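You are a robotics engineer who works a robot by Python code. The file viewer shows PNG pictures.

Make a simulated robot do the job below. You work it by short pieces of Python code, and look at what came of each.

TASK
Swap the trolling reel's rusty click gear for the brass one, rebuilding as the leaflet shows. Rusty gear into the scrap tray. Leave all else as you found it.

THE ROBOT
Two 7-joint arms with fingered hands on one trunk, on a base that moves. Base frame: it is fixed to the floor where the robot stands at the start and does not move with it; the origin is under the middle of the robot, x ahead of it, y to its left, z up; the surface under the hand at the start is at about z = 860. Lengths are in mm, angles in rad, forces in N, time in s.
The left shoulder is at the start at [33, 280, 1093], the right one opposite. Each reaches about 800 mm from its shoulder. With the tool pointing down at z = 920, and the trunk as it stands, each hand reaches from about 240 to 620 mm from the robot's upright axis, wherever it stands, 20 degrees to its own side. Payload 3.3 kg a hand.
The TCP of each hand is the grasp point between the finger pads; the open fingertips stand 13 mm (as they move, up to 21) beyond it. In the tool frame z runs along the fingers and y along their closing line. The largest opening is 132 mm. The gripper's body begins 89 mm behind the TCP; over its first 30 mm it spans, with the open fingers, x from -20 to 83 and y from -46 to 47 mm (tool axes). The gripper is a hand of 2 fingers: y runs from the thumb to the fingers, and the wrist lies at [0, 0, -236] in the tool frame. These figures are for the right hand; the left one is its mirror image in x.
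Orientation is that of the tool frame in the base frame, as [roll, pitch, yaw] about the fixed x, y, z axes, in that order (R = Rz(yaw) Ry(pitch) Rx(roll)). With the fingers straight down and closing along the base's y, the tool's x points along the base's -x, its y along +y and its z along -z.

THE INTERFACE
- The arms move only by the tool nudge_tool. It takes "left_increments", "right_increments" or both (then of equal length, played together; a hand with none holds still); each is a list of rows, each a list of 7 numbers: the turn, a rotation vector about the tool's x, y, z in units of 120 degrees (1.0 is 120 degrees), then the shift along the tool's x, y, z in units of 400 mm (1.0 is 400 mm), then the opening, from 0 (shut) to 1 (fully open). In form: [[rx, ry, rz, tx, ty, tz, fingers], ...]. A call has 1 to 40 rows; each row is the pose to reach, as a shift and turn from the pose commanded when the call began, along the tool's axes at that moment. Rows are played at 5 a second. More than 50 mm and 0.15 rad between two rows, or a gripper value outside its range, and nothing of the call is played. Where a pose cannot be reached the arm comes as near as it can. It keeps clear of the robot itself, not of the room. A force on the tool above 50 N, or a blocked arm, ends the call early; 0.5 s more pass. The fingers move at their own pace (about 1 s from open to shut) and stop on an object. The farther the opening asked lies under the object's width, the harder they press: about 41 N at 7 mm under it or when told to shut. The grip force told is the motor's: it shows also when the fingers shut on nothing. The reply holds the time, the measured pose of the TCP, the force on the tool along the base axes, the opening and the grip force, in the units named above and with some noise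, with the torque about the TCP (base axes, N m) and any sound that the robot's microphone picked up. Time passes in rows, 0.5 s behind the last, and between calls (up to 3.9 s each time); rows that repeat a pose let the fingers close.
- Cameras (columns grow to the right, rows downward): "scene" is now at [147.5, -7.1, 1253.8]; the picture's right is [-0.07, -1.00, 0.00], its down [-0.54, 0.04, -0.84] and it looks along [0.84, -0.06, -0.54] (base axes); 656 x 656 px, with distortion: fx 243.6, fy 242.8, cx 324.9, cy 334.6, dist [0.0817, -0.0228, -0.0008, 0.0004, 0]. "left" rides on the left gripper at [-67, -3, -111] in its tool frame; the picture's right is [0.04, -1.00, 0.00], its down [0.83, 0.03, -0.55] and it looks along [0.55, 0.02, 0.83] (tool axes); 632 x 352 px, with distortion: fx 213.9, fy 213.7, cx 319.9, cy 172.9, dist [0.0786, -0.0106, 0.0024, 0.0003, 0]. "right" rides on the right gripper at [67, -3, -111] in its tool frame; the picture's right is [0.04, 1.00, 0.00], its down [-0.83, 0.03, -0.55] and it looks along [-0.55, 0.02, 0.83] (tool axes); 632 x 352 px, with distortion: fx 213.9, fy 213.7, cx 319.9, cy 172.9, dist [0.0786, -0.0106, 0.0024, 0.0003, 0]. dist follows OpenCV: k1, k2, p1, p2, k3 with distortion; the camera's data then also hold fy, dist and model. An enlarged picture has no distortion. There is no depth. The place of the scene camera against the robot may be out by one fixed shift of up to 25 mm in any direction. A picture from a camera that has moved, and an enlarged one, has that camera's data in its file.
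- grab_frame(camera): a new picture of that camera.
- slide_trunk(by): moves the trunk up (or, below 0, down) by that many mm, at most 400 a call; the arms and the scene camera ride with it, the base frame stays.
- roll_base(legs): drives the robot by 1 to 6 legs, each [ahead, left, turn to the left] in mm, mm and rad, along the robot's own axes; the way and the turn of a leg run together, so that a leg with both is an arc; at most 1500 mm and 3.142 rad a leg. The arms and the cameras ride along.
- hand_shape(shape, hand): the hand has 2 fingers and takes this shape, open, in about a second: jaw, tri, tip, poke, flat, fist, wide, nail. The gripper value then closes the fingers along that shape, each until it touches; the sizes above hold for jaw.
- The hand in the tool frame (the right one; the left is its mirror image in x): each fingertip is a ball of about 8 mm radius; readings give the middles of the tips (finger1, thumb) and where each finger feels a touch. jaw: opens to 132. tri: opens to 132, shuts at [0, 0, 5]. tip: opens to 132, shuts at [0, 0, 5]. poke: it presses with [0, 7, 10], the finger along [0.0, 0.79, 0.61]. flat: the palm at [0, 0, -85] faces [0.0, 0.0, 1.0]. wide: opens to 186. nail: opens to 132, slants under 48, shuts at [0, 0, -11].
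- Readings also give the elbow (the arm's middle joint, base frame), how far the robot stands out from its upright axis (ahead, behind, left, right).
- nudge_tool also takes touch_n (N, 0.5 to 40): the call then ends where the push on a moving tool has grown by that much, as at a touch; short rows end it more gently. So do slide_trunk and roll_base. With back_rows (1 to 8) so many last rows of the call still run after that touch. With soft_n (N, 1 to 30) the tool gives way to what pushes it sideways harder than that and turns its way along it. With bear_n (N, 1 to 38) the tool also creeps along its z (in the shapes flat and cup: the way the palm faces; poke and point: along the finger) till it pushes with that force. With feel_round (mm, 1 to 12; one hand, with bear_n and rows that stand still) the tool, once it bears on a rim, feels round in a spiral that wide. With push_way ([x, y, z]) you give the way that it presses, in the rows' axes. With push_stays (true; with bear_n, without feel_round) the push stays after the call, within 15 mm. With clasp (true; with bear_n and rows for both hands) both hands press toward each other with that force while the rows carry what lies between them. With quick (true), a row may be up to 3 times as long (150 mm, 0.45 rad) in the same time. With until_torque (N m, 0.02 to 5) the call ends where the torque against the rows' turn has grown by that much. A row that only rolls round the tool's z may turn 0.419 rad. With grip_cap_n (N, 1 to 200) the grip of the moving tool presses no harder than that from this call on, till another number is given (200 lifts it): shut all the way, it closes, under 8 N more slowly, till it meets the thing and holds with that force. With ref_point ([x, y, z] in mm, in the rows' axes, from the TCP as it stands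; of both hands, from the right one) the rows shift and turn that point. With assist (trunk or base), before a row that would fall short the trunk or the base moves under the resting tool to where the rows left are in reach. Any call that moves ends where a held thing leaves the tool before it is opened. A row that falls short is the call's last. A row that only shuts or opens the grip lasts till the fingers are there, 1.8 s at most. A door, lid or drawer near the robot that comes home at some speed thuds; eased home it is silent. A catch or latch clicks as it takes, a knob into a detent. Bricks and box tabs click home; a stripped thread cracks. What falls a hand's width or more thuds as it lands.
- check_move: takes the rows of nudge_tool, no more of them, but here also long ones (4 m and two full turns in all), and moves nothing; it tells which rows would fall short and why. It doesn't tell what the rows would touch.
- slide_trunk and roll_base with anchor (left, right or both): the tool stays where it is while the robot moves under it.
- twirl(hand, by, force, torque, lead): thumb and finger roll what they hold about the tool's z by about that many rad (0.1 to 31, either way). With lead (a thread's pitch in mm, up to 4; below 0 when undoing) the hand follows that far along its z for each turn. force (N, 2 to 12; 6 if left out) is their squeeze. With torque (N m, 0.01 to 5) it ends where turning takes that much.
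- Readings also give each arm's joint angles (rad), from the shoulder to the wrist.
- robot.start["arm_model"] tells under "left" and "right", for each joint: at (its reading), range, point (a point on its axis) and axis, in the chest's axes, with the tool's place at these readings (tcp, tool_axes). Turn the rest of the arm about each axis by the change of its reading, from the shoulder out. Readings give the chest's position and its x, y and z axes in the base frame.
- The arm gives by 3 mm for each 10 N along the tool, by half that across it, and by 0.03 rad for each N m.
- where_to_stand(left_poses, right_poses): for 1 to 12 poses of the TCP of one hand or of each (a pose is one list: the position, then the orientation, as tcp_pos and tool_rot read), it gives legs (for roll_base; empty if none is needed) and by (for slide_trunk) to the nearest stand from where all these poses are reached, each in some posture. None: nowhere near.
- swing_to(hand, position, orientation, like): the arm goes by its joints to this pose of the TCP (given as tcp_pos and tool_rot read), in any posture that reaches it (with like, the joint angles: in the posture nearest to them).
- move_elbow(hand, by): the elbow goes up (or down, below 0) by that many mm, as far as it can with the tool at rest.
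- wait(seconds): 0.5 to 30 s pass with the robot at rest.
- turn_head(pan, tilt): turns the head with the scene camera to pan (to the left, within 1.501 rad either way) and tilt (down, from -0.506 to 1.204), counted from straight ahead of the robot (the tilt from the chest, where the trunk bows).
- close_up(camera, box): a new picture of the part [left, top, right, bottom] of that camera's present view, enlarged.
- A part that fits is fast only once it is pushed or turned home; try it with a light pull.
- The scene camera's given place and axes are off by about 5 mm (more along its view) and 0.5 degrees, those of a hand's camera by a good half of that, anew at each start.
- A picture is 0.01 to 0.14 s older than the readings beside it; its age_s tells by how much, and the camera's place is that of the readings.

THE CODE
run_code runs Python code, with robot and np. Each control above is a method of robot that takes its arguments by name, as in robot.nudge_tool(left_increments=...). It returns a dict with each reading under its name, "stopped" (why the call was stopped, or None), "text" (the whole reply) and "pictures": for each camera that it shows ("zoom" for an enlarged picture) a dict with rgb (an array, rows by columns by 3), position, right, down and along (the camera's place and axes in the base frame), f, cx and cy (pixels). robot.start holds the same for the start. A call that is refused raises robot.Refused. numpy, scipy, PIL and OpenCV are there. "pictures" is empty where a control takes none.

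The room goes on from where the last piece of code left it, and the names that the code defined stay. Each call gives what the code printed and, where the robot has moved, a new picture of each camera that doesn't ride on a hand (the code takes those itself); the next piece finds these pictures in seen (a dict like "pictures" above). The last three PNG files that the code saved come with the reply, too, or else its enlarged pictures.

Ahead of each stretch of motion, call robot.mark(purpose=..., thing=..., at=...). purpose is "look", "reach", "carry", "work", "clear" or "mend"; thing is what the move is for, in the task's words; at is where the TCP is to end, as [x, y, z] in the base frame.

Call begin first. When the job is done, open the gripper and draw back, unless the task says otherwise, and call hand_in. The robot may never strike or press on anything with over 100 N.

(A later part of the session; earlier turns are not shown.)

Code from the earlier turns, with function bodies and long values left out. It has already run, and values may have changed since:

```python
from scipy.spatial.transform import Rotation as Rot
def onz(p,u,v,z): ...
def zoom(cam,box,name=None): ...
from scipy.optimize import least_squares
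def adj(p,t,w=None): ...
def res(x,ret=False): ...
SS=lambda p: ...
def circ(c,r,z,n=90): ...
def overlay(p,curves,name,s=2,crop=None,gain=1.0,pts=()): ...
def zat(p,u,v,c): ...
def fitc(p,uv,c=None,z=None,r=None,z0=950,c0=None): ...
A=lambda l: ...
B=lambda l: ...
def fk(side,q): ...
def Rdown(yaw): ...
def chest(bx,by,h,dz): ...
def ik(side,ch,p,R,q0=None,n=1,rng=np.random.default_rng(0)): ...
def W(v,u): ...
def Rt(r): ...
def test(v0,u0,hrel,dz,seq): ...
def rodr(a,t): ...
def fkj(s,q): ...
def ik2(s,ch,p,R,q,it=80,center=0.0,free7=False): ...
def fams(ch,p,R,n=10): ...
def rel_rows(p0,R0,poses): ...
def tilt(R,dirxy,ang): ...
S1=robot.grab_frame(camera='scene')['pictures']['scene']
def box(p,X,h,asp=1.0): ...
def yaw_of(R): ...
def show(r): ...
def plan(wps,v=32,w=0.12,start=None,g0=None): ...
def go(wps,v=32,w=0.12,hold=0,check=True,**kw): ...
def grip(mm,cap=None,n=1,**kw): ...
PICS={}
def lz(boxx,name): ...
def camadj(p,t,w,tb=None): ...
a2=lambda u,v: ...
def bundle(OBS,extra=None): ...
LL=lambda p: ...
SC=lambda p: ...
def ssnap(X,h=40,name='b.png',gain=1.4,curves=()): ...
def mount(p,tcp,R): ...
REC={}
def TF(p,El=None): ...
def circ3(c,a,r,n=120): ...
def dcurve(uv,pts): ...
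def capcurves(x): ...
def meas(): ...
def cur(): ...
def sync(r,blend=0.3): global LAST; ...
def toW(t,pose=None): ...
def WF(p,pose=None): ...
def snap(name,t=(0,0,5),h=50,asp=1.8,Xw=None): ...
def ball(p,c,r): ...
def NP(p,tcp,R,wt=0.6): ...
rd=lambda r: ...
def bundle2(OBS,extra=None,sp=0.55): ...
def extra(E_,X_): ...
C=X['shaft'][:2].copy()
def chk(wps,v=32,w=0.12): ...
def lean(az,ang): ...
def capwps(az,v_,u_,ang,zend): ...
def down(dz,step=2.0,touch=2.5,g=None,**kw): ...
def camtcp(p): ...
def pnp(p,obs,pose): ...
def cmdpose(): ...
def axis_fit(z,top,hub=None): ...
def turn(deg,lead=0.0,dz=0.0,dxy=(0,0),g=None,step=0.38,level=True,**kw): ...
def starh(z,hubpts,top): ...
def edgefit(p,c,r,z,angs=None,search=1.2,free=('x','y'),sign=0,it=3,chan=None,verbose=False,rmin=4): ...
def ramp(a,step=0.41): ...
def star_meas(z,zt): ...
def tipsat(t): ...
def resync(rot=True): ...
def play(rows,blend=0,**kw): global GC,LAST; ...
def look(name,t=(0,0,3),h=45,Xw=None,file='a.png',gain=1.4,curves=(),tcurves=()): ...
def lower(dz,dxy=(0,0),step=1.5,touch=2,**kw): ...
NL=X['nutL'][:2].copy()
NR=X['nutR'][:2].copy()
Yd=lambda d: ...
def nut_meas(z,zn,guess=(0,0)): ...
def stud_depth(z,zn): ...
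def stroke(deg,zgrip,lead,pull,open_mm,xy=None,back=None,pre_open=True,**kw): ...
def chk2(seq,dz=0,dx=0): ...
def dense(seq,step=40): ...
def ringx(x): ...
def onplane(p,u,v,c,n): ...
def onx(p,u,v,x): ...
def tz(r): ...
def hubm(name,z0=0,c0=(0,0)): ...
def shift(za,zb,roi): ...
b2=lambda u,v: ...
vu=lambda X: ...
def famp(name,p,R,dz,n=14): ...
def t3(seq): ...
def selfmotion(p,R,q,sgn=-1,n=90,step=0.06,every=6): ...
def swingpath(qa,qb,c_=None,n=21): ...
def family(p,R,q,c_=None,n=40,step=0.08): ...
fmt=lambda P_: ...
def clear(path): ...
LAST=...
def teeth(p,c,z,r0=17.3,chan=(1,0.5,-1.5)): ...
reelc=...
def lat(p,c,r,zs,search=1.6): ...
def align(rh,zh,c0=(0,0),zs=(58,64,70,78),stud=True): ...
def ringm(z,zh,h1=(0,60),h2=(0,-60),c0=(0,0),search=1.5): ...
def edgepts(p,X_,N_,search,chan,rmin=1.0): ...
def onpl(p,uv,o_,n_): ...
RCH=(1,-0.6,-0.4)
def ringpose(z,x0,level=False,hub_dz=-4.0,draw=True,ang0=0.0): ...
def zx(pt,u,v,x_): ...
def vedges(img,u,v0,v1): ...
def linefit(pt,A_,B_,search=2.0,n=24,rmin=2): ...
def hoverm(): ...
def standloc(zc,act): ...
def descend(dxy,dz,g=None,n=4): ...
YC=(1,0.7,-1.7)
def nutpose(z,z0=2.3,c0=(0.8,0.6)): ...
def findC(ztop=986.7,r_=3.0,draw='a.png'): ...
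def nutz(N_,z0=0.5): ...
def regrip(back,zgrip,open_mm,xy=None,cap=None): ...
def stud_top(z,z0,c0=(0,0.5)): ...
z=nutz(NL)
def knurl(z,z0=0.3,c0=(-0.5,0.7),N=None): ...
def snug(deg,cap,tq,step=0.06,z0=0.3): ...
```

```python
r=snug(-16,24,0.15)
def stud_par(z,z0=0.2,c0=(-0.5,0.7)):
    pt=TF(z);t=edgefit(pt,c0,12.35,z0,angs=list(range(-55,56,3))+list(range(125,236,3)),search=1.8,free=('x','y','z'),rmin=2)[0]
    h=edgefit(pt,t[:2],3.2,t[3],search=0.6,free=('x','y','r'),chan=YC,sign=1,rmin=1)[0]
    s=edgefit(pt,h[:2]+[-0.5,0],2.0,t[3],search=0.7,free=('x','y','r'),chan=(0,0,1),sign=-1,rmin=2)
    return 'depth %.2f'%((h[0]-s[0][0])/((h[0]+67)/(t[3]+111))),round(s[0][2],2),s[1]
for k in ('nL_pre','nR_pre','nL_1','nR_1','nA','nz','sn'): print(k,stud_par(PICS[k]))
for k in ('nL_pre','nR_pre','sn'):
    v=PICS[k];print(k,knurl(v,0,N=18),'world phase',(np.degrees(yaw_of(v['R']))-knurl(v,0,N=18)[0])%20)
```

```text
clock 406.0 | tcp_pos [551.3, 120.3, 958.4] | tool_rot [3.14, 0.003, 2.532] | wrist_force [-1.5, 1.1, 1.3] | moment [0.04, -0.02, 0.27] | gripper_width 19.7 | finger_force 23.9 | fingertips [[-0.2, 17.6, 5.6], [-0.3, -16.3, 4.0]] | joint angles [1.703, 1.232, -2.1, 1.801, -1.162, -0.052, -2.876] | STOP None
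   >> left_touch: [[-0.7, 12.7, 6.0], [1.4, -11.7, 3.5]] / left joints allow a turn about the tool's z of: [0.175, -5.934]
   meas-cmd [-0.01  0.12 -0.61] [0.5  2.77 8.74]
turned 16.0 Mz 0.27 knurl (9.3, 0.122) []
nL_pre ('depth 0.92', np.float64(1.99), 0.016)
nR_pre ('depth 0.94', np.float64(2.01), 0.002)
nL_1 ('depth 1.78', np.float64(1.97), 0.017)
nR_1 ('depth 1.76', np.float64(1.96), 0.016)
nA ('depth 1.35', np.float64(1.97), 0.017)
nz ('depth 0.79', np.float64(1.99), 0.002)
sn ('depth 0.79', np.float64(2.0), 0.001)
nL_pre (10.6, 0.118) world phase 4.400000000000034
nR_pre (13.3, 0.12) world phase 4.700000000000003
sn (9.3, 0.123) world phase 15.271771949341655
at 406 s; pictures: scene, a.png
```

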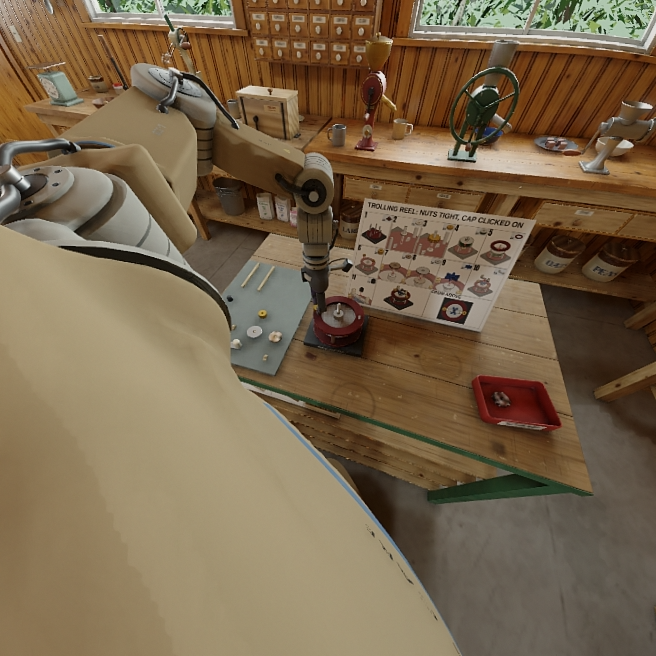

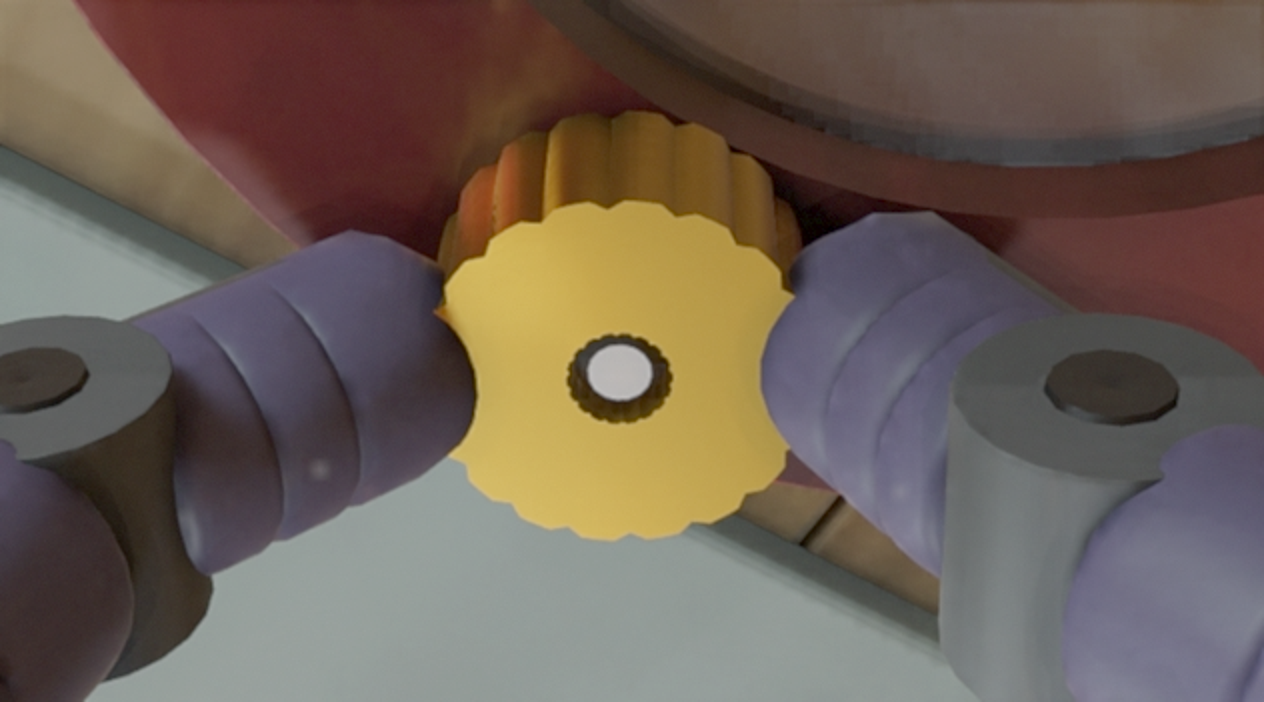

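```python
robot.mark(purpose='clear',thing='first brass nut, tight',at=[*map(float,NL),990.0])
r=grip(33)
z=snap('nrel',t=(0,0,3),h=35);overlay(TF(z),[],'a.png',gain=1.6)
print(stud_par(z),knurl(z,0.2,N=18));print([l for l in r['text'].split('\n') if not l.startswith(('left_','right_'))])
```

```text
clock 407.3 | tcp_pos [551.5, 119.9, 958.8] | tool_rot [-3.141, 0.002, 2.526] | wrist_force [-0.1, -0.7, -0.5] | moment [0.0, 0.03, 0.02] | gripper_width 33.7 | finger_force 0.0 | fingertips [[0.4, 25.0, 5.2], [0.2, -24.7, 4.2]] | joint angles [1.703, 1.23, -2.1, 1.799, -1.161, -0.051, -2.883] | STOP None
   >> left_mean force: [-0.13, 0.34, 0.75] / left joints allow a turn about the tool's z of: [0.175, -5.934]
   meas-cmd [ 0.19 -0.28 -0.21] [-0.69  4.85  2.73]
('depth 0.83', np.float64(2.0), 0.0) (8.4, 0.121)
['clock: 407.3', "left joints allow a turn about the tool's z of: [0.175, -5.934]", 'trunk travel left (down, up): [-626.0, 135.0]', 'robot x, y, heading: [102.1, -226.8, -0.332]', 'stands out: [432.0, 310.0, 617.0, 360.0]', 'chest position: [109.3, -225.3, 1345.5]', 'chest axes: [[0.9466, -0.3222, -0.0063], [0.3222, 0.9467, -0.0018], [0.0065, -0.0003, 1.0]]', 'head pan, tilt: [1.0, 0.949]']
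at 407 s; pictures: scene, a.png
```

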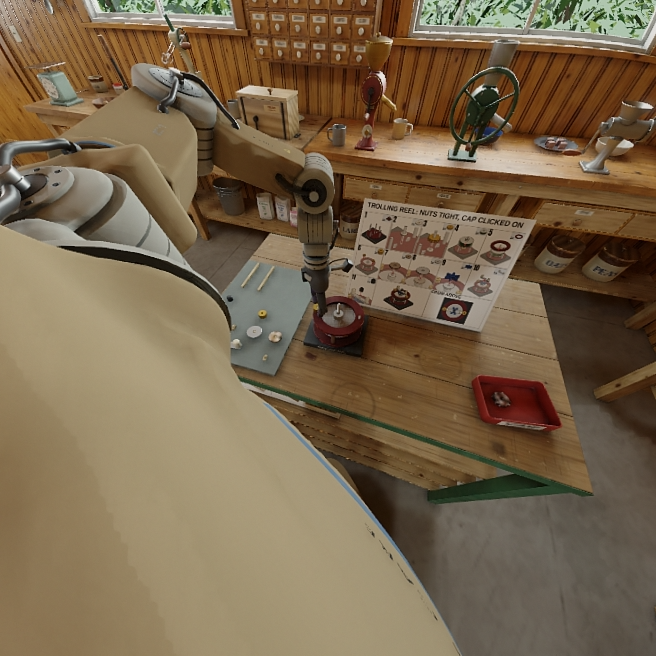

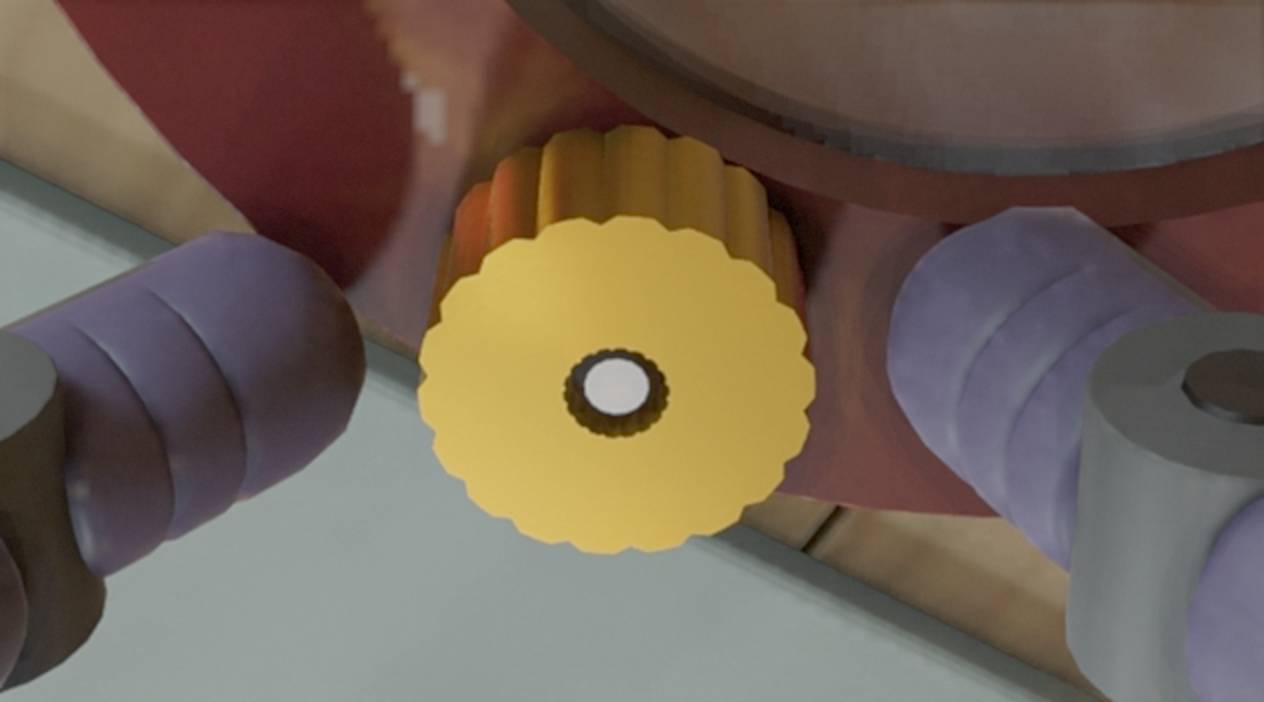

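```python
p,R=cur();pn=REC['nR_mat'][0][:2];RN=Yd(-85)
robot.mark(purpose='reach',thing='second brass nut',at=[*map(float,pn),884.0])
r=go([(np.r_[p[:2],985],Yd(-203),35,10),(np.r_[p[:2]+(pn-p[:2])*0.5,980],Yd(-155),35,40),(np.r_[pn,935],Yd(-105),35,30),(np.r_[pn,895],RN,35)],v=[18,30,30,20],w=0.14)
z=look('m0',Xw=np.r_[pn,883.3],h=35,curves=[circ(pn,12.5,883.3)])
t_,bt=nutpose(z,z['act'][2]-884,(0,0))
```

```text
clock 411.9 | tcp_pos [474.8, 284.9, 894.3] | tool_rot [3.139, 0.001, -1.484] | wrist_force [-0.8, -0.2, -0.2] | moment [-0.01, 0.01, 0.0] | gripper_width 33.4 | finger_force 0.0 | fingertips [[0.4, 25.4, 4.4], [-0.5, -26.4, 5.2]] | joint angles [1.501, 1.621, -2.157, 1.609, -0.915, -0.023, -1.175] | STOP None
   >> left joints allow a turn about the tool's z of: [1.745, -4.189]
   meas-cmd [ 0.57  0.72 -0.7 ] [ 0.77  2.67 -0.47]
   cam-cmd [-0.43  0.12 -1.61] cmd [474.23 284.18 895.  ]
nut top (array([ 0.84,  0.36, 12.35, 10.9 ]), 0.053, 72) hole [0.85 0.36] bottom [1.15 0.37]
at 412 s; pictures: scene, a.png
```

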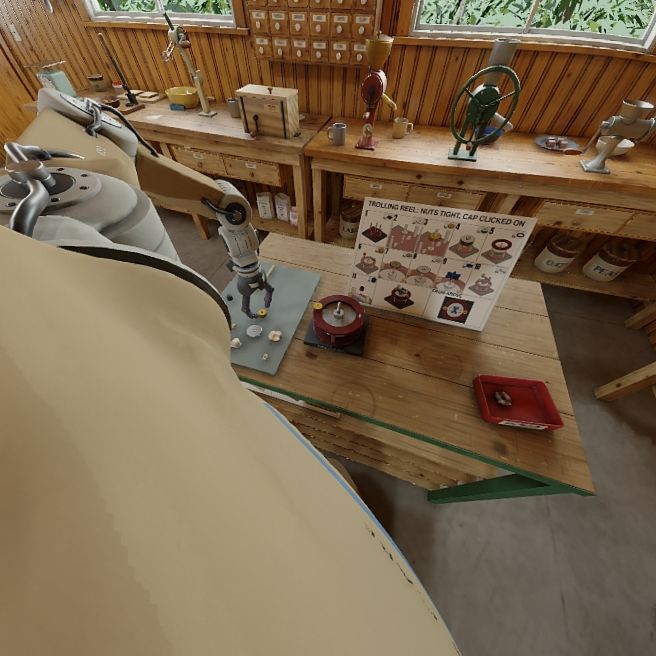

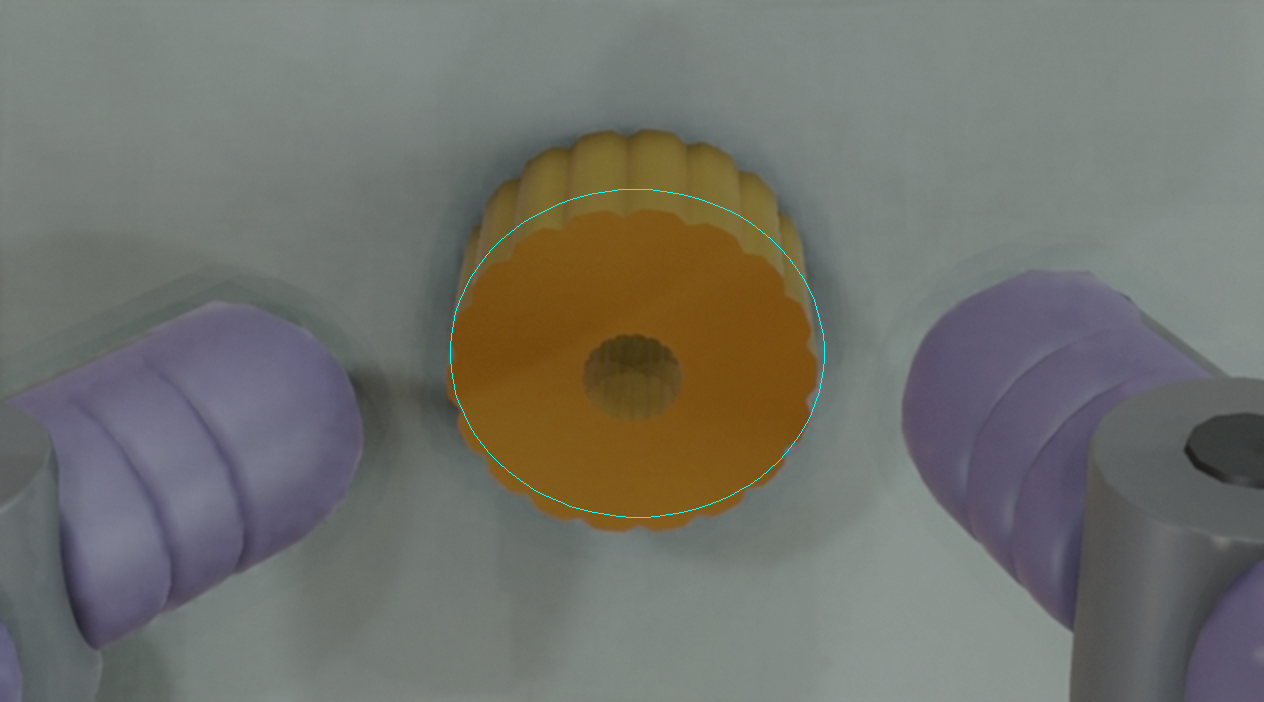

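```python
r=descend((1.0,-0.2),10.0)
z=snap('m1',t=(0,0,3),h=35);t_,bt=nutpose(z,0.5,(0,0.5))
dx=float(np.clip(t_[0]+0.3,-1.5,1.5));dy=float(np.clip(t_[1]-0.7,-1.5,1.5));dz=float(np.clip(t_[3]-0.2,0,1.5))
row=[0,0,0,dx/400,dy/400,dz/400,0];print(dx,dy,dz)
r=play([row,row,row],grip_cap_n=7)
z=look('m2',t=(0,0,3),h=35);t_,bt=nutpose(z,0.2,(0,0.5))
```

```text
clock 412.8 | tcp_pos [474.2, 283.5, 884.8] | tool_rot [3.139, 0.001, -1.484] | wrist_force [-0.5, 0.0, -0.4] | moment [-0.01, 0.02, 0.0] | gripper_width 33.4 | finger_force 0.1 | fingertips [[0.4, 25.4, 4.4], [-0.5, -26.4, 5.2]] | joint angles [1.473, 1.592, -2.182, 1.59, -0.86, -0.014, -1.162] | STOP None
   >> left joints allow a turn about the tool's z of: [1.745, -4.189]
   meas-cmd [-0.32  0.29 -0.2 ] [ 0.77  2.67 -0.47]
nut top (array([-0.55,  1.19, 12.35,  1.36]), 0.053, 71) hole [-0.53  1.18] bottom [-0.22  1.18]
-0.24628478276295301 0.48523156542106105 1.1563248877664407
  clock 413.9 | tcp_pos [474.4, 284.4, 883.5] | tool_rot [3.14, 0.001, -1.484] | wrist_force [0.3, -0.1, 0.1] | moment [-0.02, -0.06, 0.01] | gripper_width 18.6 | finger_force 7.3 | fingertips [[0.0, 18.9, 4.9], [0.0, -16.8, 4.7]] | joint angles [1.468, 1.592, -2.185, 1.588, -0.852, -0.012, -1.164] | STOP None
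   >> left_mean force: [0.82, 0.22, 1.74] / left_touch: [[-1.3, 12.8, 6.3], [0.7, -12.5, 7.1]] / left joints allow a turn about the tool's z of: [1.745, -4.014]
   meas-cmd [ 0.39  0.99 -0.34] [ 0.86  1.67 -0.47]
   cam-cmd [-0.37  0.33 -0.89] cmd [474.01 283.41 883.84]
nut top (array([ 0.44,  1.1 , 12.35,  0.3 ]), 0.06, 71) hole [0.46 1.12] bottom [0.76 1.1 ]
at 414 s; pictures: scene, a.png
```

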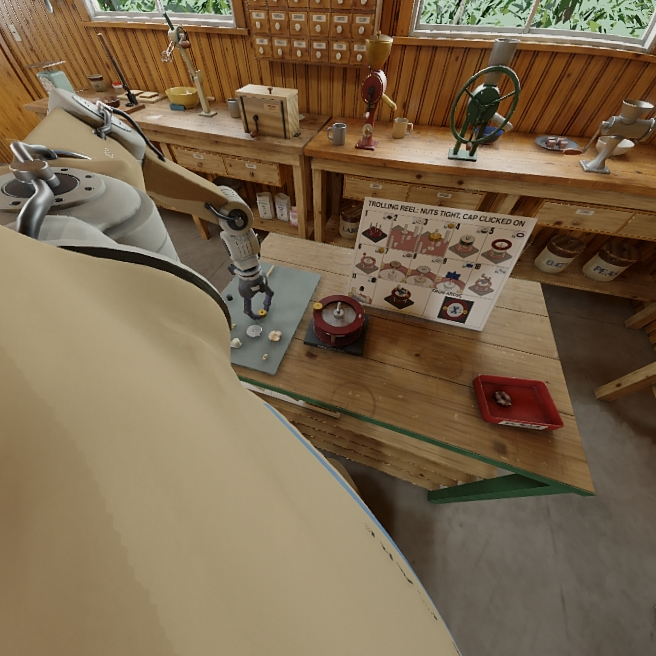

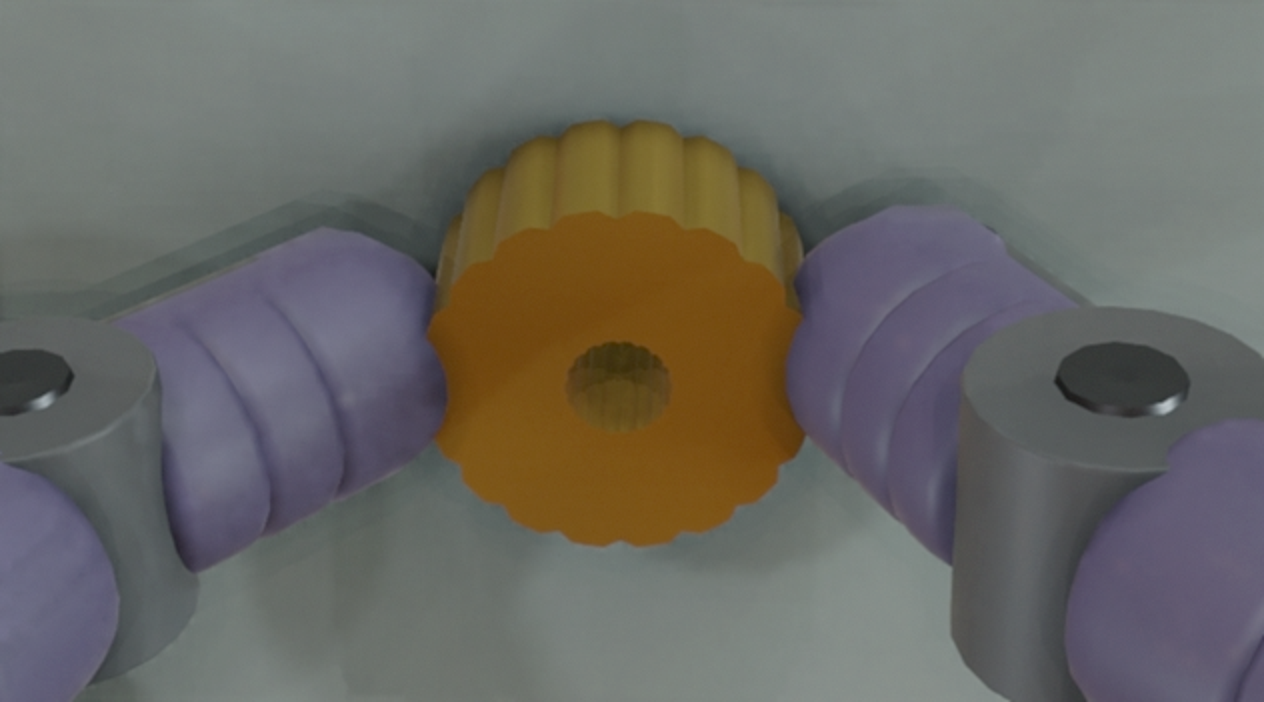

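```python
robot.mark(purpose='carry',thing='second brass nut, onto the right stud',at=[*map(float,NR),961.5])
p,R=cur();RN=Yd(90);tg=NR-(RN@np.array([0.8,1.0,0]))[:2]+[0.5,0.5]
r=go([(np.r_[p[:2],903],Yd(-81),None,8),(np.r_[p[:2]+(tg-p[:2])*0.35,1012],Yd(-10),None,50),(np.r_[tg,1015],Yd(72),None,18),(np.r_[tg,976],RN)],v=[14,28,28,14],w=0.14)
z=look('m3',t=(15,0,15),h=75,curves=reelc[:3],gain=1.6)
zz=snap('m3a',t=(0,0,3),h=35);t_,bt=nutpose(zz,0.3,(0.4,1.0))
def ringloc(z,N_):
    Rm=meas()[1];act=z['act'];g=Rm.T@(np.r_[C,944.5]-act);pt=TF(z)
    a0=np.degrees(np.arctan2(*(Rm.T@np.r_[N_-C,0])[1::-1]))
    ro=edgefit(pt,g[:2],71.8,g[2],angs=np.r_[a0-55:a0-18:2,a0+18:a0+55:2],search=2,free=('x','y'),chan=RCH,rmin=1)
    print('ring outer',g,ro,'-> stud in tool',ro[0][:2]+(Rm.T@np.r_[N_-C,0])[:2]);return ro
ro=ringloc(z,NR)
zs=zoom('scene',box(SC(S1),np.r_[(NR*2+C)/3,965],22));overlay(SC(zs),[circ(NR,2.0,957.1)],'b.png',gain=1.8)
```

```text
clock 419.7 | tcp_pos [601.3, 10.8, 975.4] | tool_rot [3.139, -0.001, 1.567] | wrist_force [0.2, 0.3, 0.4] | moment [-0.01, 0.01, 0.02] | gripper_width 18.4 | finger_force 7.4 | fingertips [[0.0, 18.3, 4.4], [0.0, -16.8, 4.7]] | joint angles [1.578, 0.866, -1.909, 1.578, -1.232, -0.003, 2.608] | STOP None
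   >> left_touch: [[-1.4, 13.3, 4.4], [1.3, -11.0, 5.0]] / left joints allow a turn about the tool's z of: [5.76, -0.349]
   meas-cmd [ 0.92 -0.5  -0.6 ] [ 1.   -2.59 -3.8 ]
   cam-cmd [0.64 1.69 0.09] cmd [600.38  11.3  976.  ]
nut top (array([ 0.57,  1.35, 12.35,  0.14]), 0.077, 74) hole [0.61 1.37] bottom [0.86 1.34]
ring outer [ 54.11 -25.61  31.23] (array([ 52.75, -25.04,  71.8 ,  31.23]), 0.057, 21) -> stud in tool [-1.68  0.21]
at 420 s; pictures: scene, a.png, b.png
```

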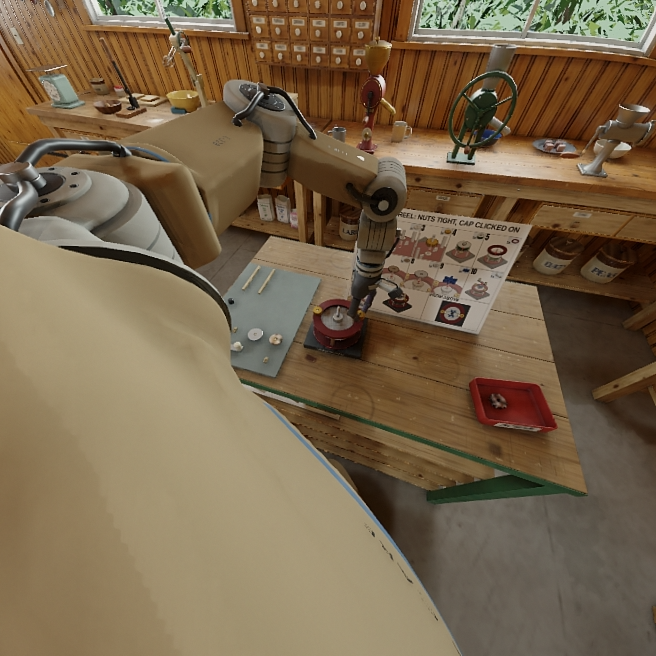

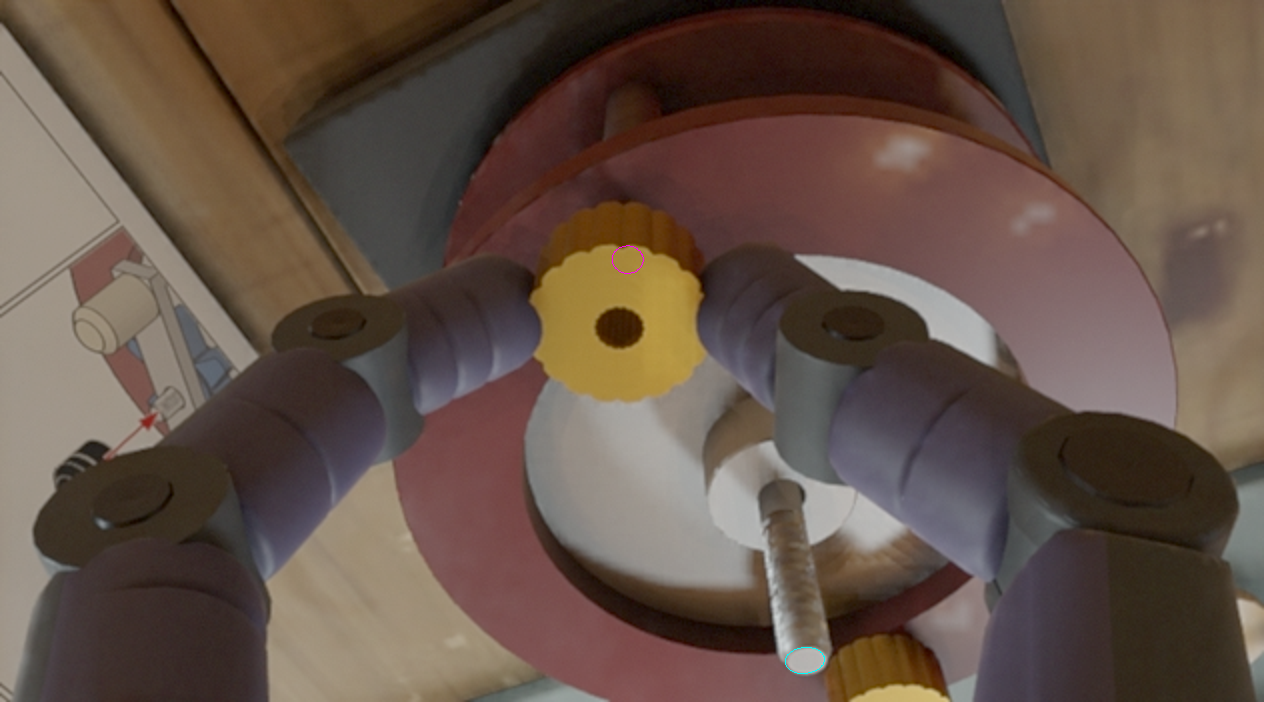

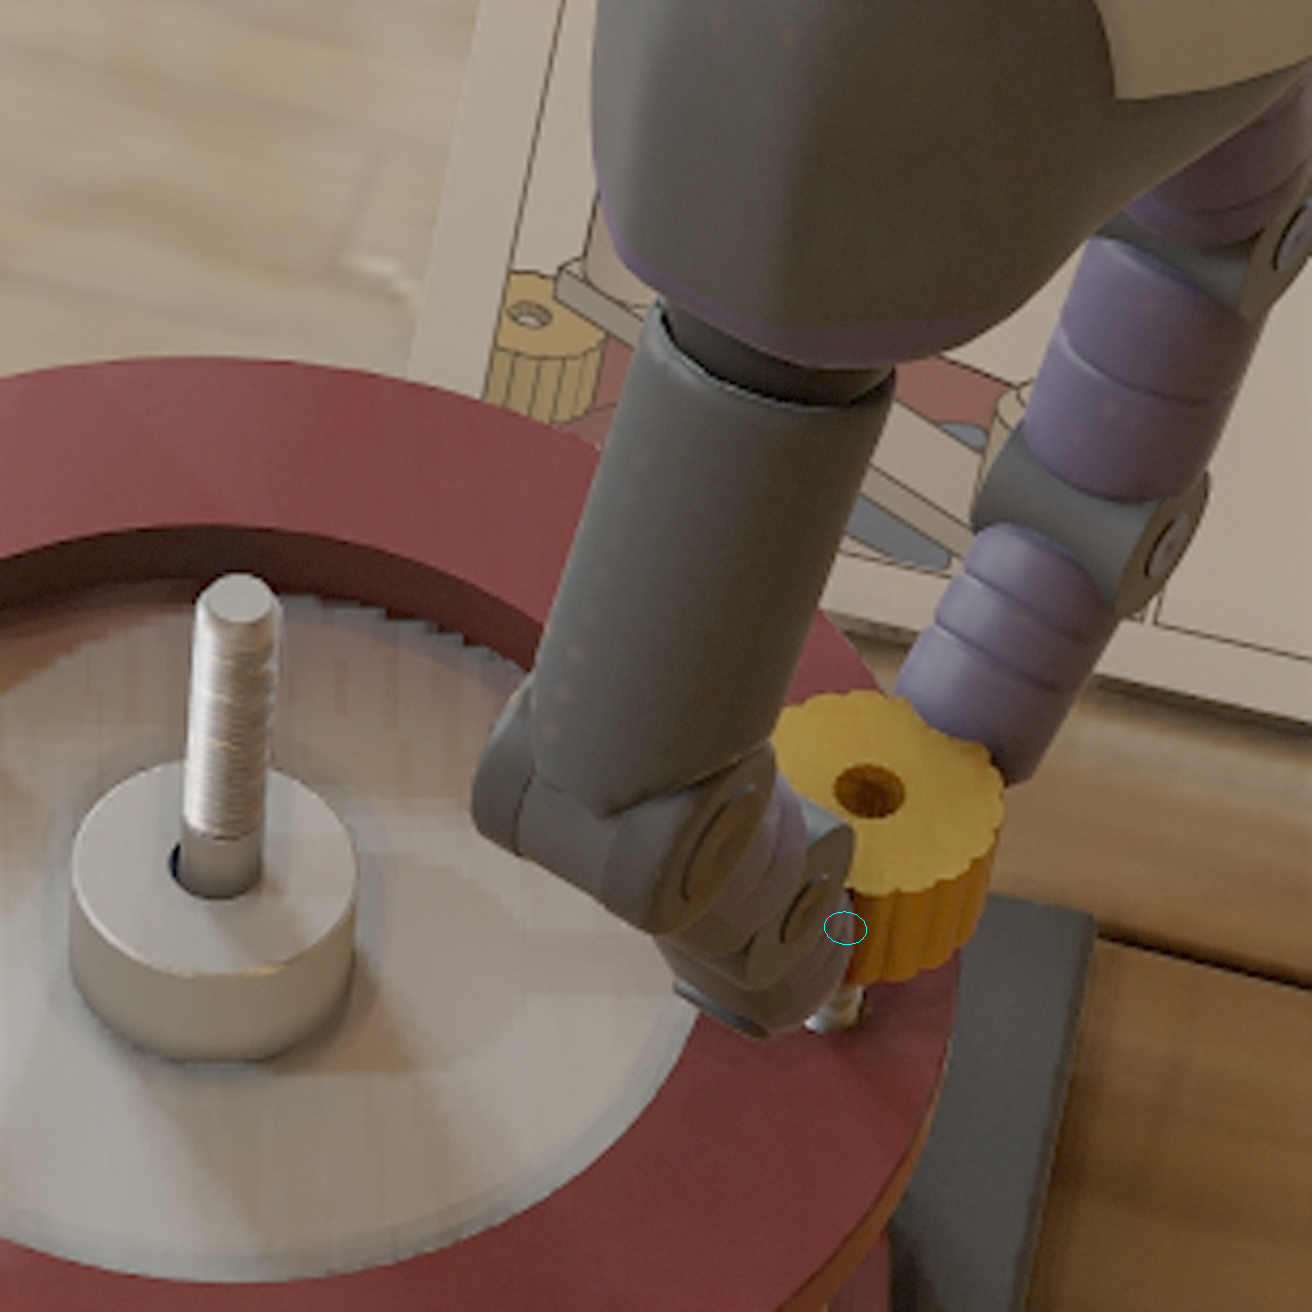

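```python
def ringloc2(z,N_,arcs_o,arcs_i):
    Rm=meas()[1];act=z['act'];g=Rm.T@(np.r_[C,944.5]-act);pt=TF(z);x=g.copy()
    for sr in (2.0,0.8):
        obs=[]
        for r_,an in ((71.8,arcs_o),(48.0,arcs_i)):
            a=np.radians(an);N3=np.c_[np.cos(a),np.sin(a),0*a];obs.append((r_,edgepts(pt,x+r_*N3,N3,sr,None,1.5)))
        f=lambda y:np.concatenate([[np.linalg.norm(onz(pt,u,v,y[2])[:2]-y[:2])-r_ for u,v in uv] for r_,uv in obs])
        s=least_squares(f,x,loss='cauchy',f_scale=0.1);x=s.x
    gs=x+Rm.T@[0,0,42.2];sh=edgefit(pt,gs[:2],3.0,gs[2],search=1.2,free=('x','y'))
    print('ring',x,'readings',g,'med',np.median(np.abs(s.fun)).round(3),'shaft top',sh[0][:2],'exp',gs[:2])
    st=x+Rm.T@np.r_[N_-C,12.6];print('stud top in tool',st)
    overlay(pt,[circ(x[:2],71.8,x[2]),circ(x[:2],48,x[2]),circ(sh[0][:2],3,gs[2])],'a.png',gain=1.6);return st
st=ringloc2(z,NR,np.r_[50:100:2,175:262:2],np.r_[10:115:2,205:215:2,238:250:2])
ps=SC(zs);o=np.array(ps['position']);dv=NR-o[:2];dv/=np.linalg.norm(dv);nl=np.array([-dv[1],dv[0]]);Rm=meas()[1]
zt_=944.5+st[2]+12.6-0.8
g=onz(ps,*b2(869,790),zt_);h=edgefit(ps,g[:2],3.2,zt_,search=0.8,free=('x','y'));s2=edgefit(ps,C+[0.2,0.6],3.0,986.7,search=1.5,free=('x','y'))
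ft=onz(ps,*b2(838,1013),944.5)
print('hole',h[0][:2]-NR,'shaft cal',s2[0][:2]-C,'foot',ft[:2]-NR,'lateral hole-shaftcal',(h[0][:2]-NR-(s2[0][:2]-C))@nl,'n in tool',(Rm.T@np.r_[nl,0])[:2],'along',(h[0][:2]-NR-(s2[0][:2]-C))@dv)
```

```text
ring [ 55.47 -25.13  31.42] readings [ 54.11 -25.61  31.23] med 0.04 shaft top [ 54.92 -24.91] exp [ 55.52 -25.03]
stud top in tool [ 1.05  0.15 18.84]
hole [1.42 0.95] shaft cal [-0.05  0.61] foot [ 0.35 -0.75] lateral hole-shaftcal -0.33569489497162464 n in tool [ 0.9  -0.44] along 1.4786275244776994
at 420 s; pictures: a.png
```

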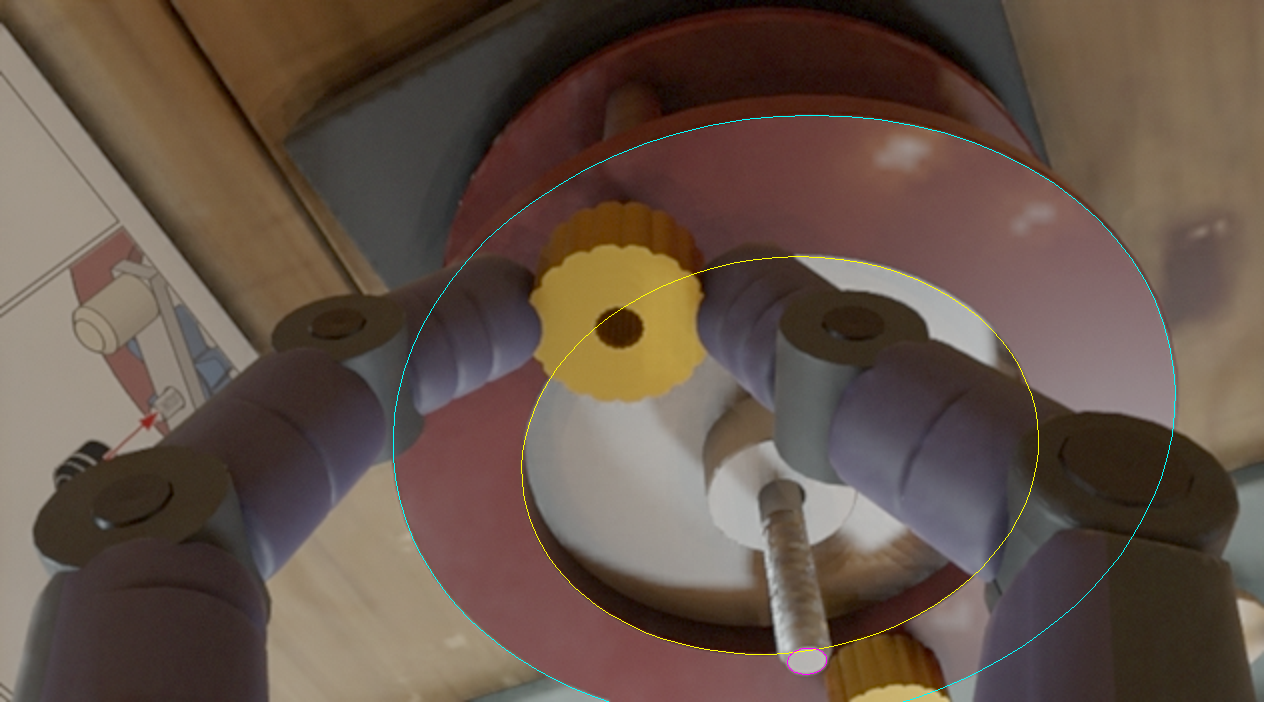

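```python
r=lower(17.5,dxy=(-0.2,-1.1),step=2,touch=2.5)
z=look('m4',t=(0,0,3),h=35,gain=1.6)
t_,bt=nutpose(z,0.2,(0.5,1.2));print('nut top',z['act'][2]-t_[3]-0.7)
```

```text
clock 422.1 | tcp_pos [600.2, 10.9, 961.9] | tool_rot [3.14, -0.001, 1.567] | wrist_force [-1.7, 2.0, 1.0] | moment [0.05, -0.04, -0.01] | gripper_width 18.3 | finger_force 7.4 | fingertips [[0.0, 18.3, 4.4], [0.0, -16.8, 4.7]] | joint angles [1.539, 0.855, -1.911, 1.559, -1.204, -0.021, 2.599] | STOP stopped in row 9 (left hand): the force on the tool changed by as much as was asked; the commanded pose now lies on the row's line, as far along as the tool got
   >> left_touch: [[-1.6, 12.2, 4.5], [0.8, -10.8, 5.1]] / left joints allow a turn about the tool's z of: [5.76, -0.349] / stopped in row 9 (left hand): the force on the tool changed by as much as was asked; the commanded pose now lies on the row's line, as far along as the tool got
   resync [599.42  11.67 960.55] moved [0.14 0.57 2.05] 
   meas-cmd [ 0.78 -0.77  1.35] [ 1.   -1.59 -3.8 ]
   cam-cmd [ 2.81 -1.45  0.54] cmd [599.42  11.67 960.55]
nut top (array([ 0.79,  1.21, 12.35, -0.16]), 0.064, 74) hole [0.85 1.23] bottom [1.12 1.27]
nut top 960.9573572641988
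at 422 s; pictures: scene, a.png
```

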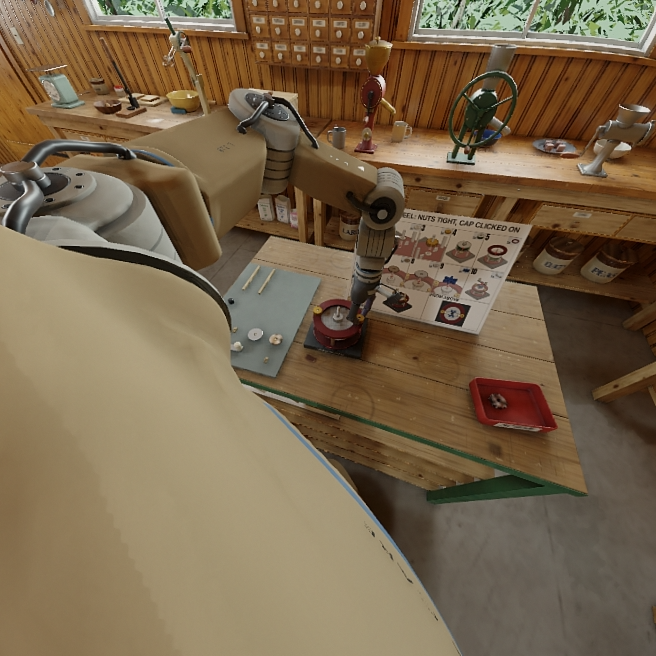

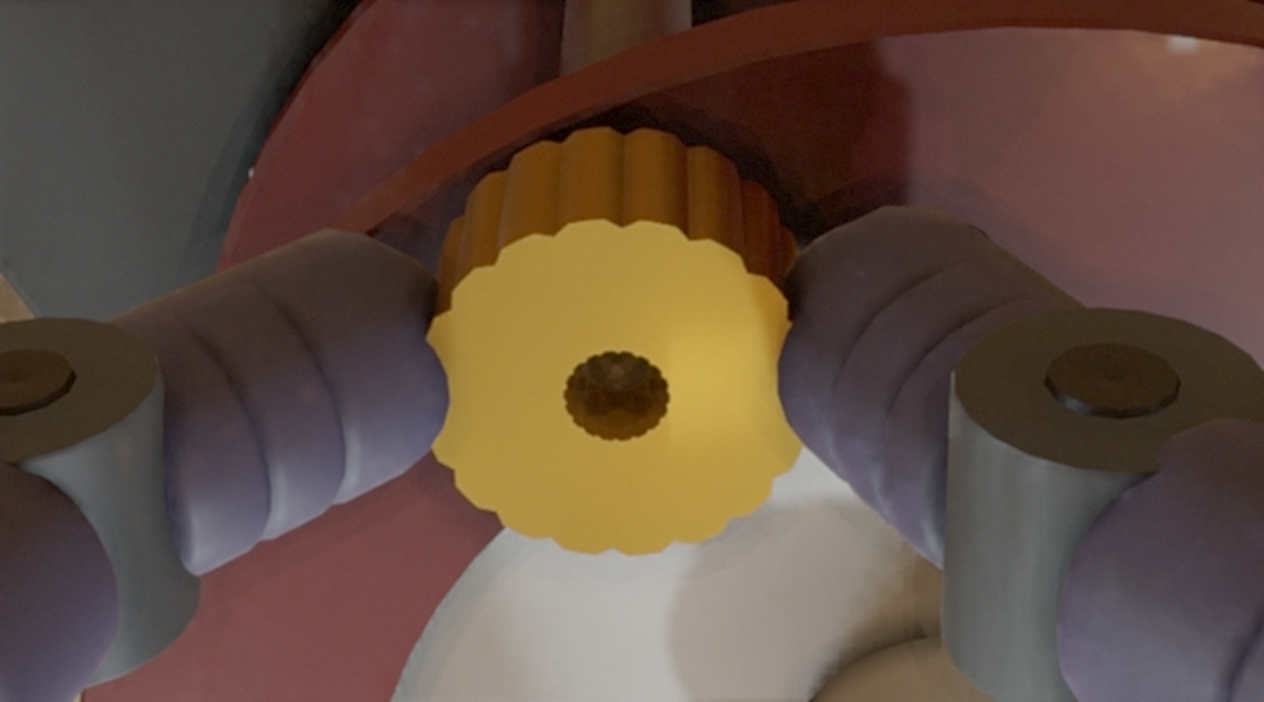

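```python
robot.mark(purpose='work',thing='second brass nut: screw it on',at=[*map(float,NR),959.0])
r=turn(-325,lead=1.0,dz=-0.3,dxy=(0.6,0.8),step=0.41,grip_cap_n=8)
z=nutz(NR)
```

```text
clock 425.7 | tcp_pos [600.9, 11.8, 960.0] | tool_rot [-3.136, -0.001, 2.18] | wrist_force [-0.5, -2.8, -0.5] | moment [-0.02, -0.01, 0.01] | gripper_width 18.5 | finger_force 8.4 | fingertips [[0.2, 17.0, 5.2], [0.2, -18.2, 5.3]] | joint angles [1.765, 0.768, -2.323, 1.597, -0.948, 0.124, -2.957] | STOP None
   >> left_touch: [[-1.0, 11.7, 4.8], [1.3, -12.2, 4.9]] / left joints allow a turn about the tool's z of: [0.0, -6.109]
   meas-cmd [ 0.88 -0.67  0.65] [-2.38  5.16 -1.66]
   cam-cmd [ 1.61 -0.4   0.54] cmd [600.02  12.47 959.35]
nut top (array([ 0.21,  0.34, 12.35, -0.38]), 0.08, 74) hole [0.2 0.3] bottom [0.49 0.34]
   nut top z 959.62498607363 stud (array([0.65, 0.32]), 5.85, 154)
at 426 s; pictures: scene, a.png
```

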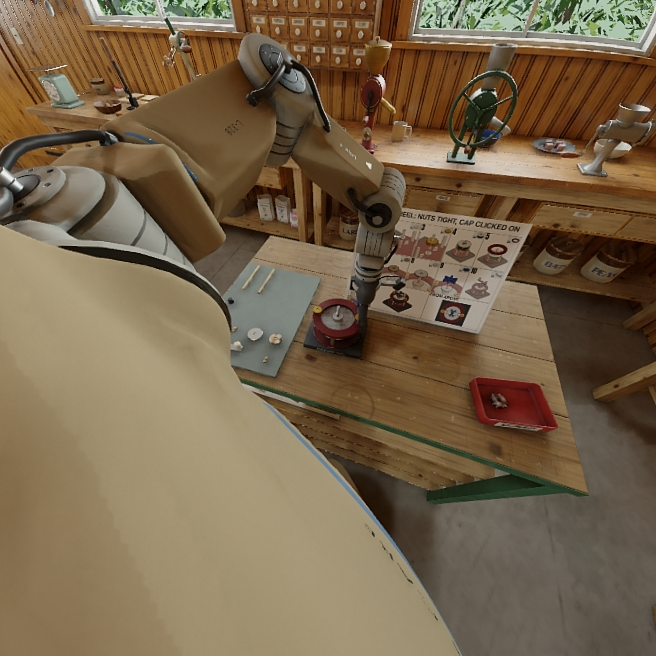

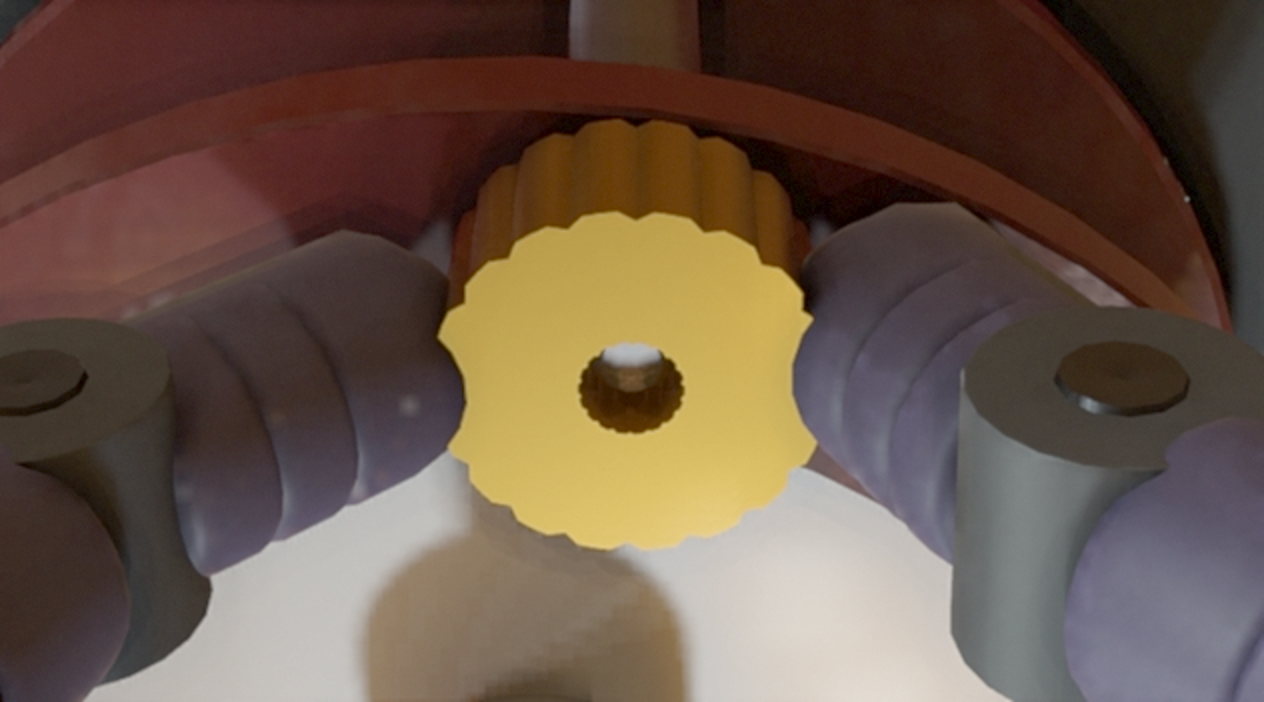

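```python
r=stroke(-327,959.9,1.0,-0.3,33,xy=(600.2,12.0),back=335)
z=nutz(NR)
r=stroke(-327,960.0,1.0,-0.2,33,back=327)
z=nutz(NR);print(stud_par(z,0.3,(0,0.6)))
```

```text
clock 434.8 | tcp_pos [599.9, 11.5, 959.2] | tool_rot [-3.14, -0.001, 2.316] | wrist_force [-1.3, 1.7, 0.3] | moment [0.0, 0.0, 0.02] | gripper_width 20.4 | finger_force 8.0 | fingertips [[0.2, 17.8, 5.4], [0.1, -17.4, 4.2]] | joint angles [1.733, 0.78, -2.274, 1.595, -0.979, 0.099, -2.834] | STOP None
   >> left_touch: [[-0.4, 11.8, 4.7], [0.3, -10.8, 3.4]] / left joints allow a turn about the tool's z of: [0.175, -5.934]
   meas-cmd [-0.3  -0.5   0.51] [-0.35  1.85 -5.29]
   cam-cmd [-0.15  0.52  0.83] cmd [600.2   12.   958.69]
nut top (array([-0.53,  0.99, 12.35, -0.36]), 0.09, 74) hole [-0.51  0.97] bottom [-0.23  0.96]
   nut top z 959.0209534674475 stud (array([-0.08,  1.  ]), 2.95, 143)
  clock 444.0 | tcp_pos [600.0, 11.9, 958.9] | tool_rot [-3.136, 0.003, 2.321] | wrist_force [-0.5, -1.0, 0.6] | moment [0.02, -0.01, 0.02] | gripper_width 20.0 | finger_force 3.8 | fingertips [[0.2, 17.8, 5.4], [0.1, -16.3, 4.4]] | joint angles [1.749, 0.778, -2.309, 1.6, -0.948, 0.108, -2.824] | STOP None
   >> left_touch: [[0.0, 11.7, 4.7], [-0.1, -11.1, 4.7]] / left joints allow a turn about the tool's z of: [0.175, -5.934]
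   meas-cmd [-0.2  -0.1   0.01] [-6.01  2.05 -0.3 ]
   cam-cmd [-0.03  1.14 -0.47] cmd [600.2   12.   958.89]
nut top (array([-0.79,  0.69, 12.35, -0.05]), 0.079, 74) hole [-0.75  0.69] bottom [-0.4   0.68]
   nut top z 958.0110882416776 stud (array([-0.32,  0.71]), 1.05, 138)
('depth 1.25', np.float64(2.0), 0.001)
at 444 s; pictures: scene, a.png
```

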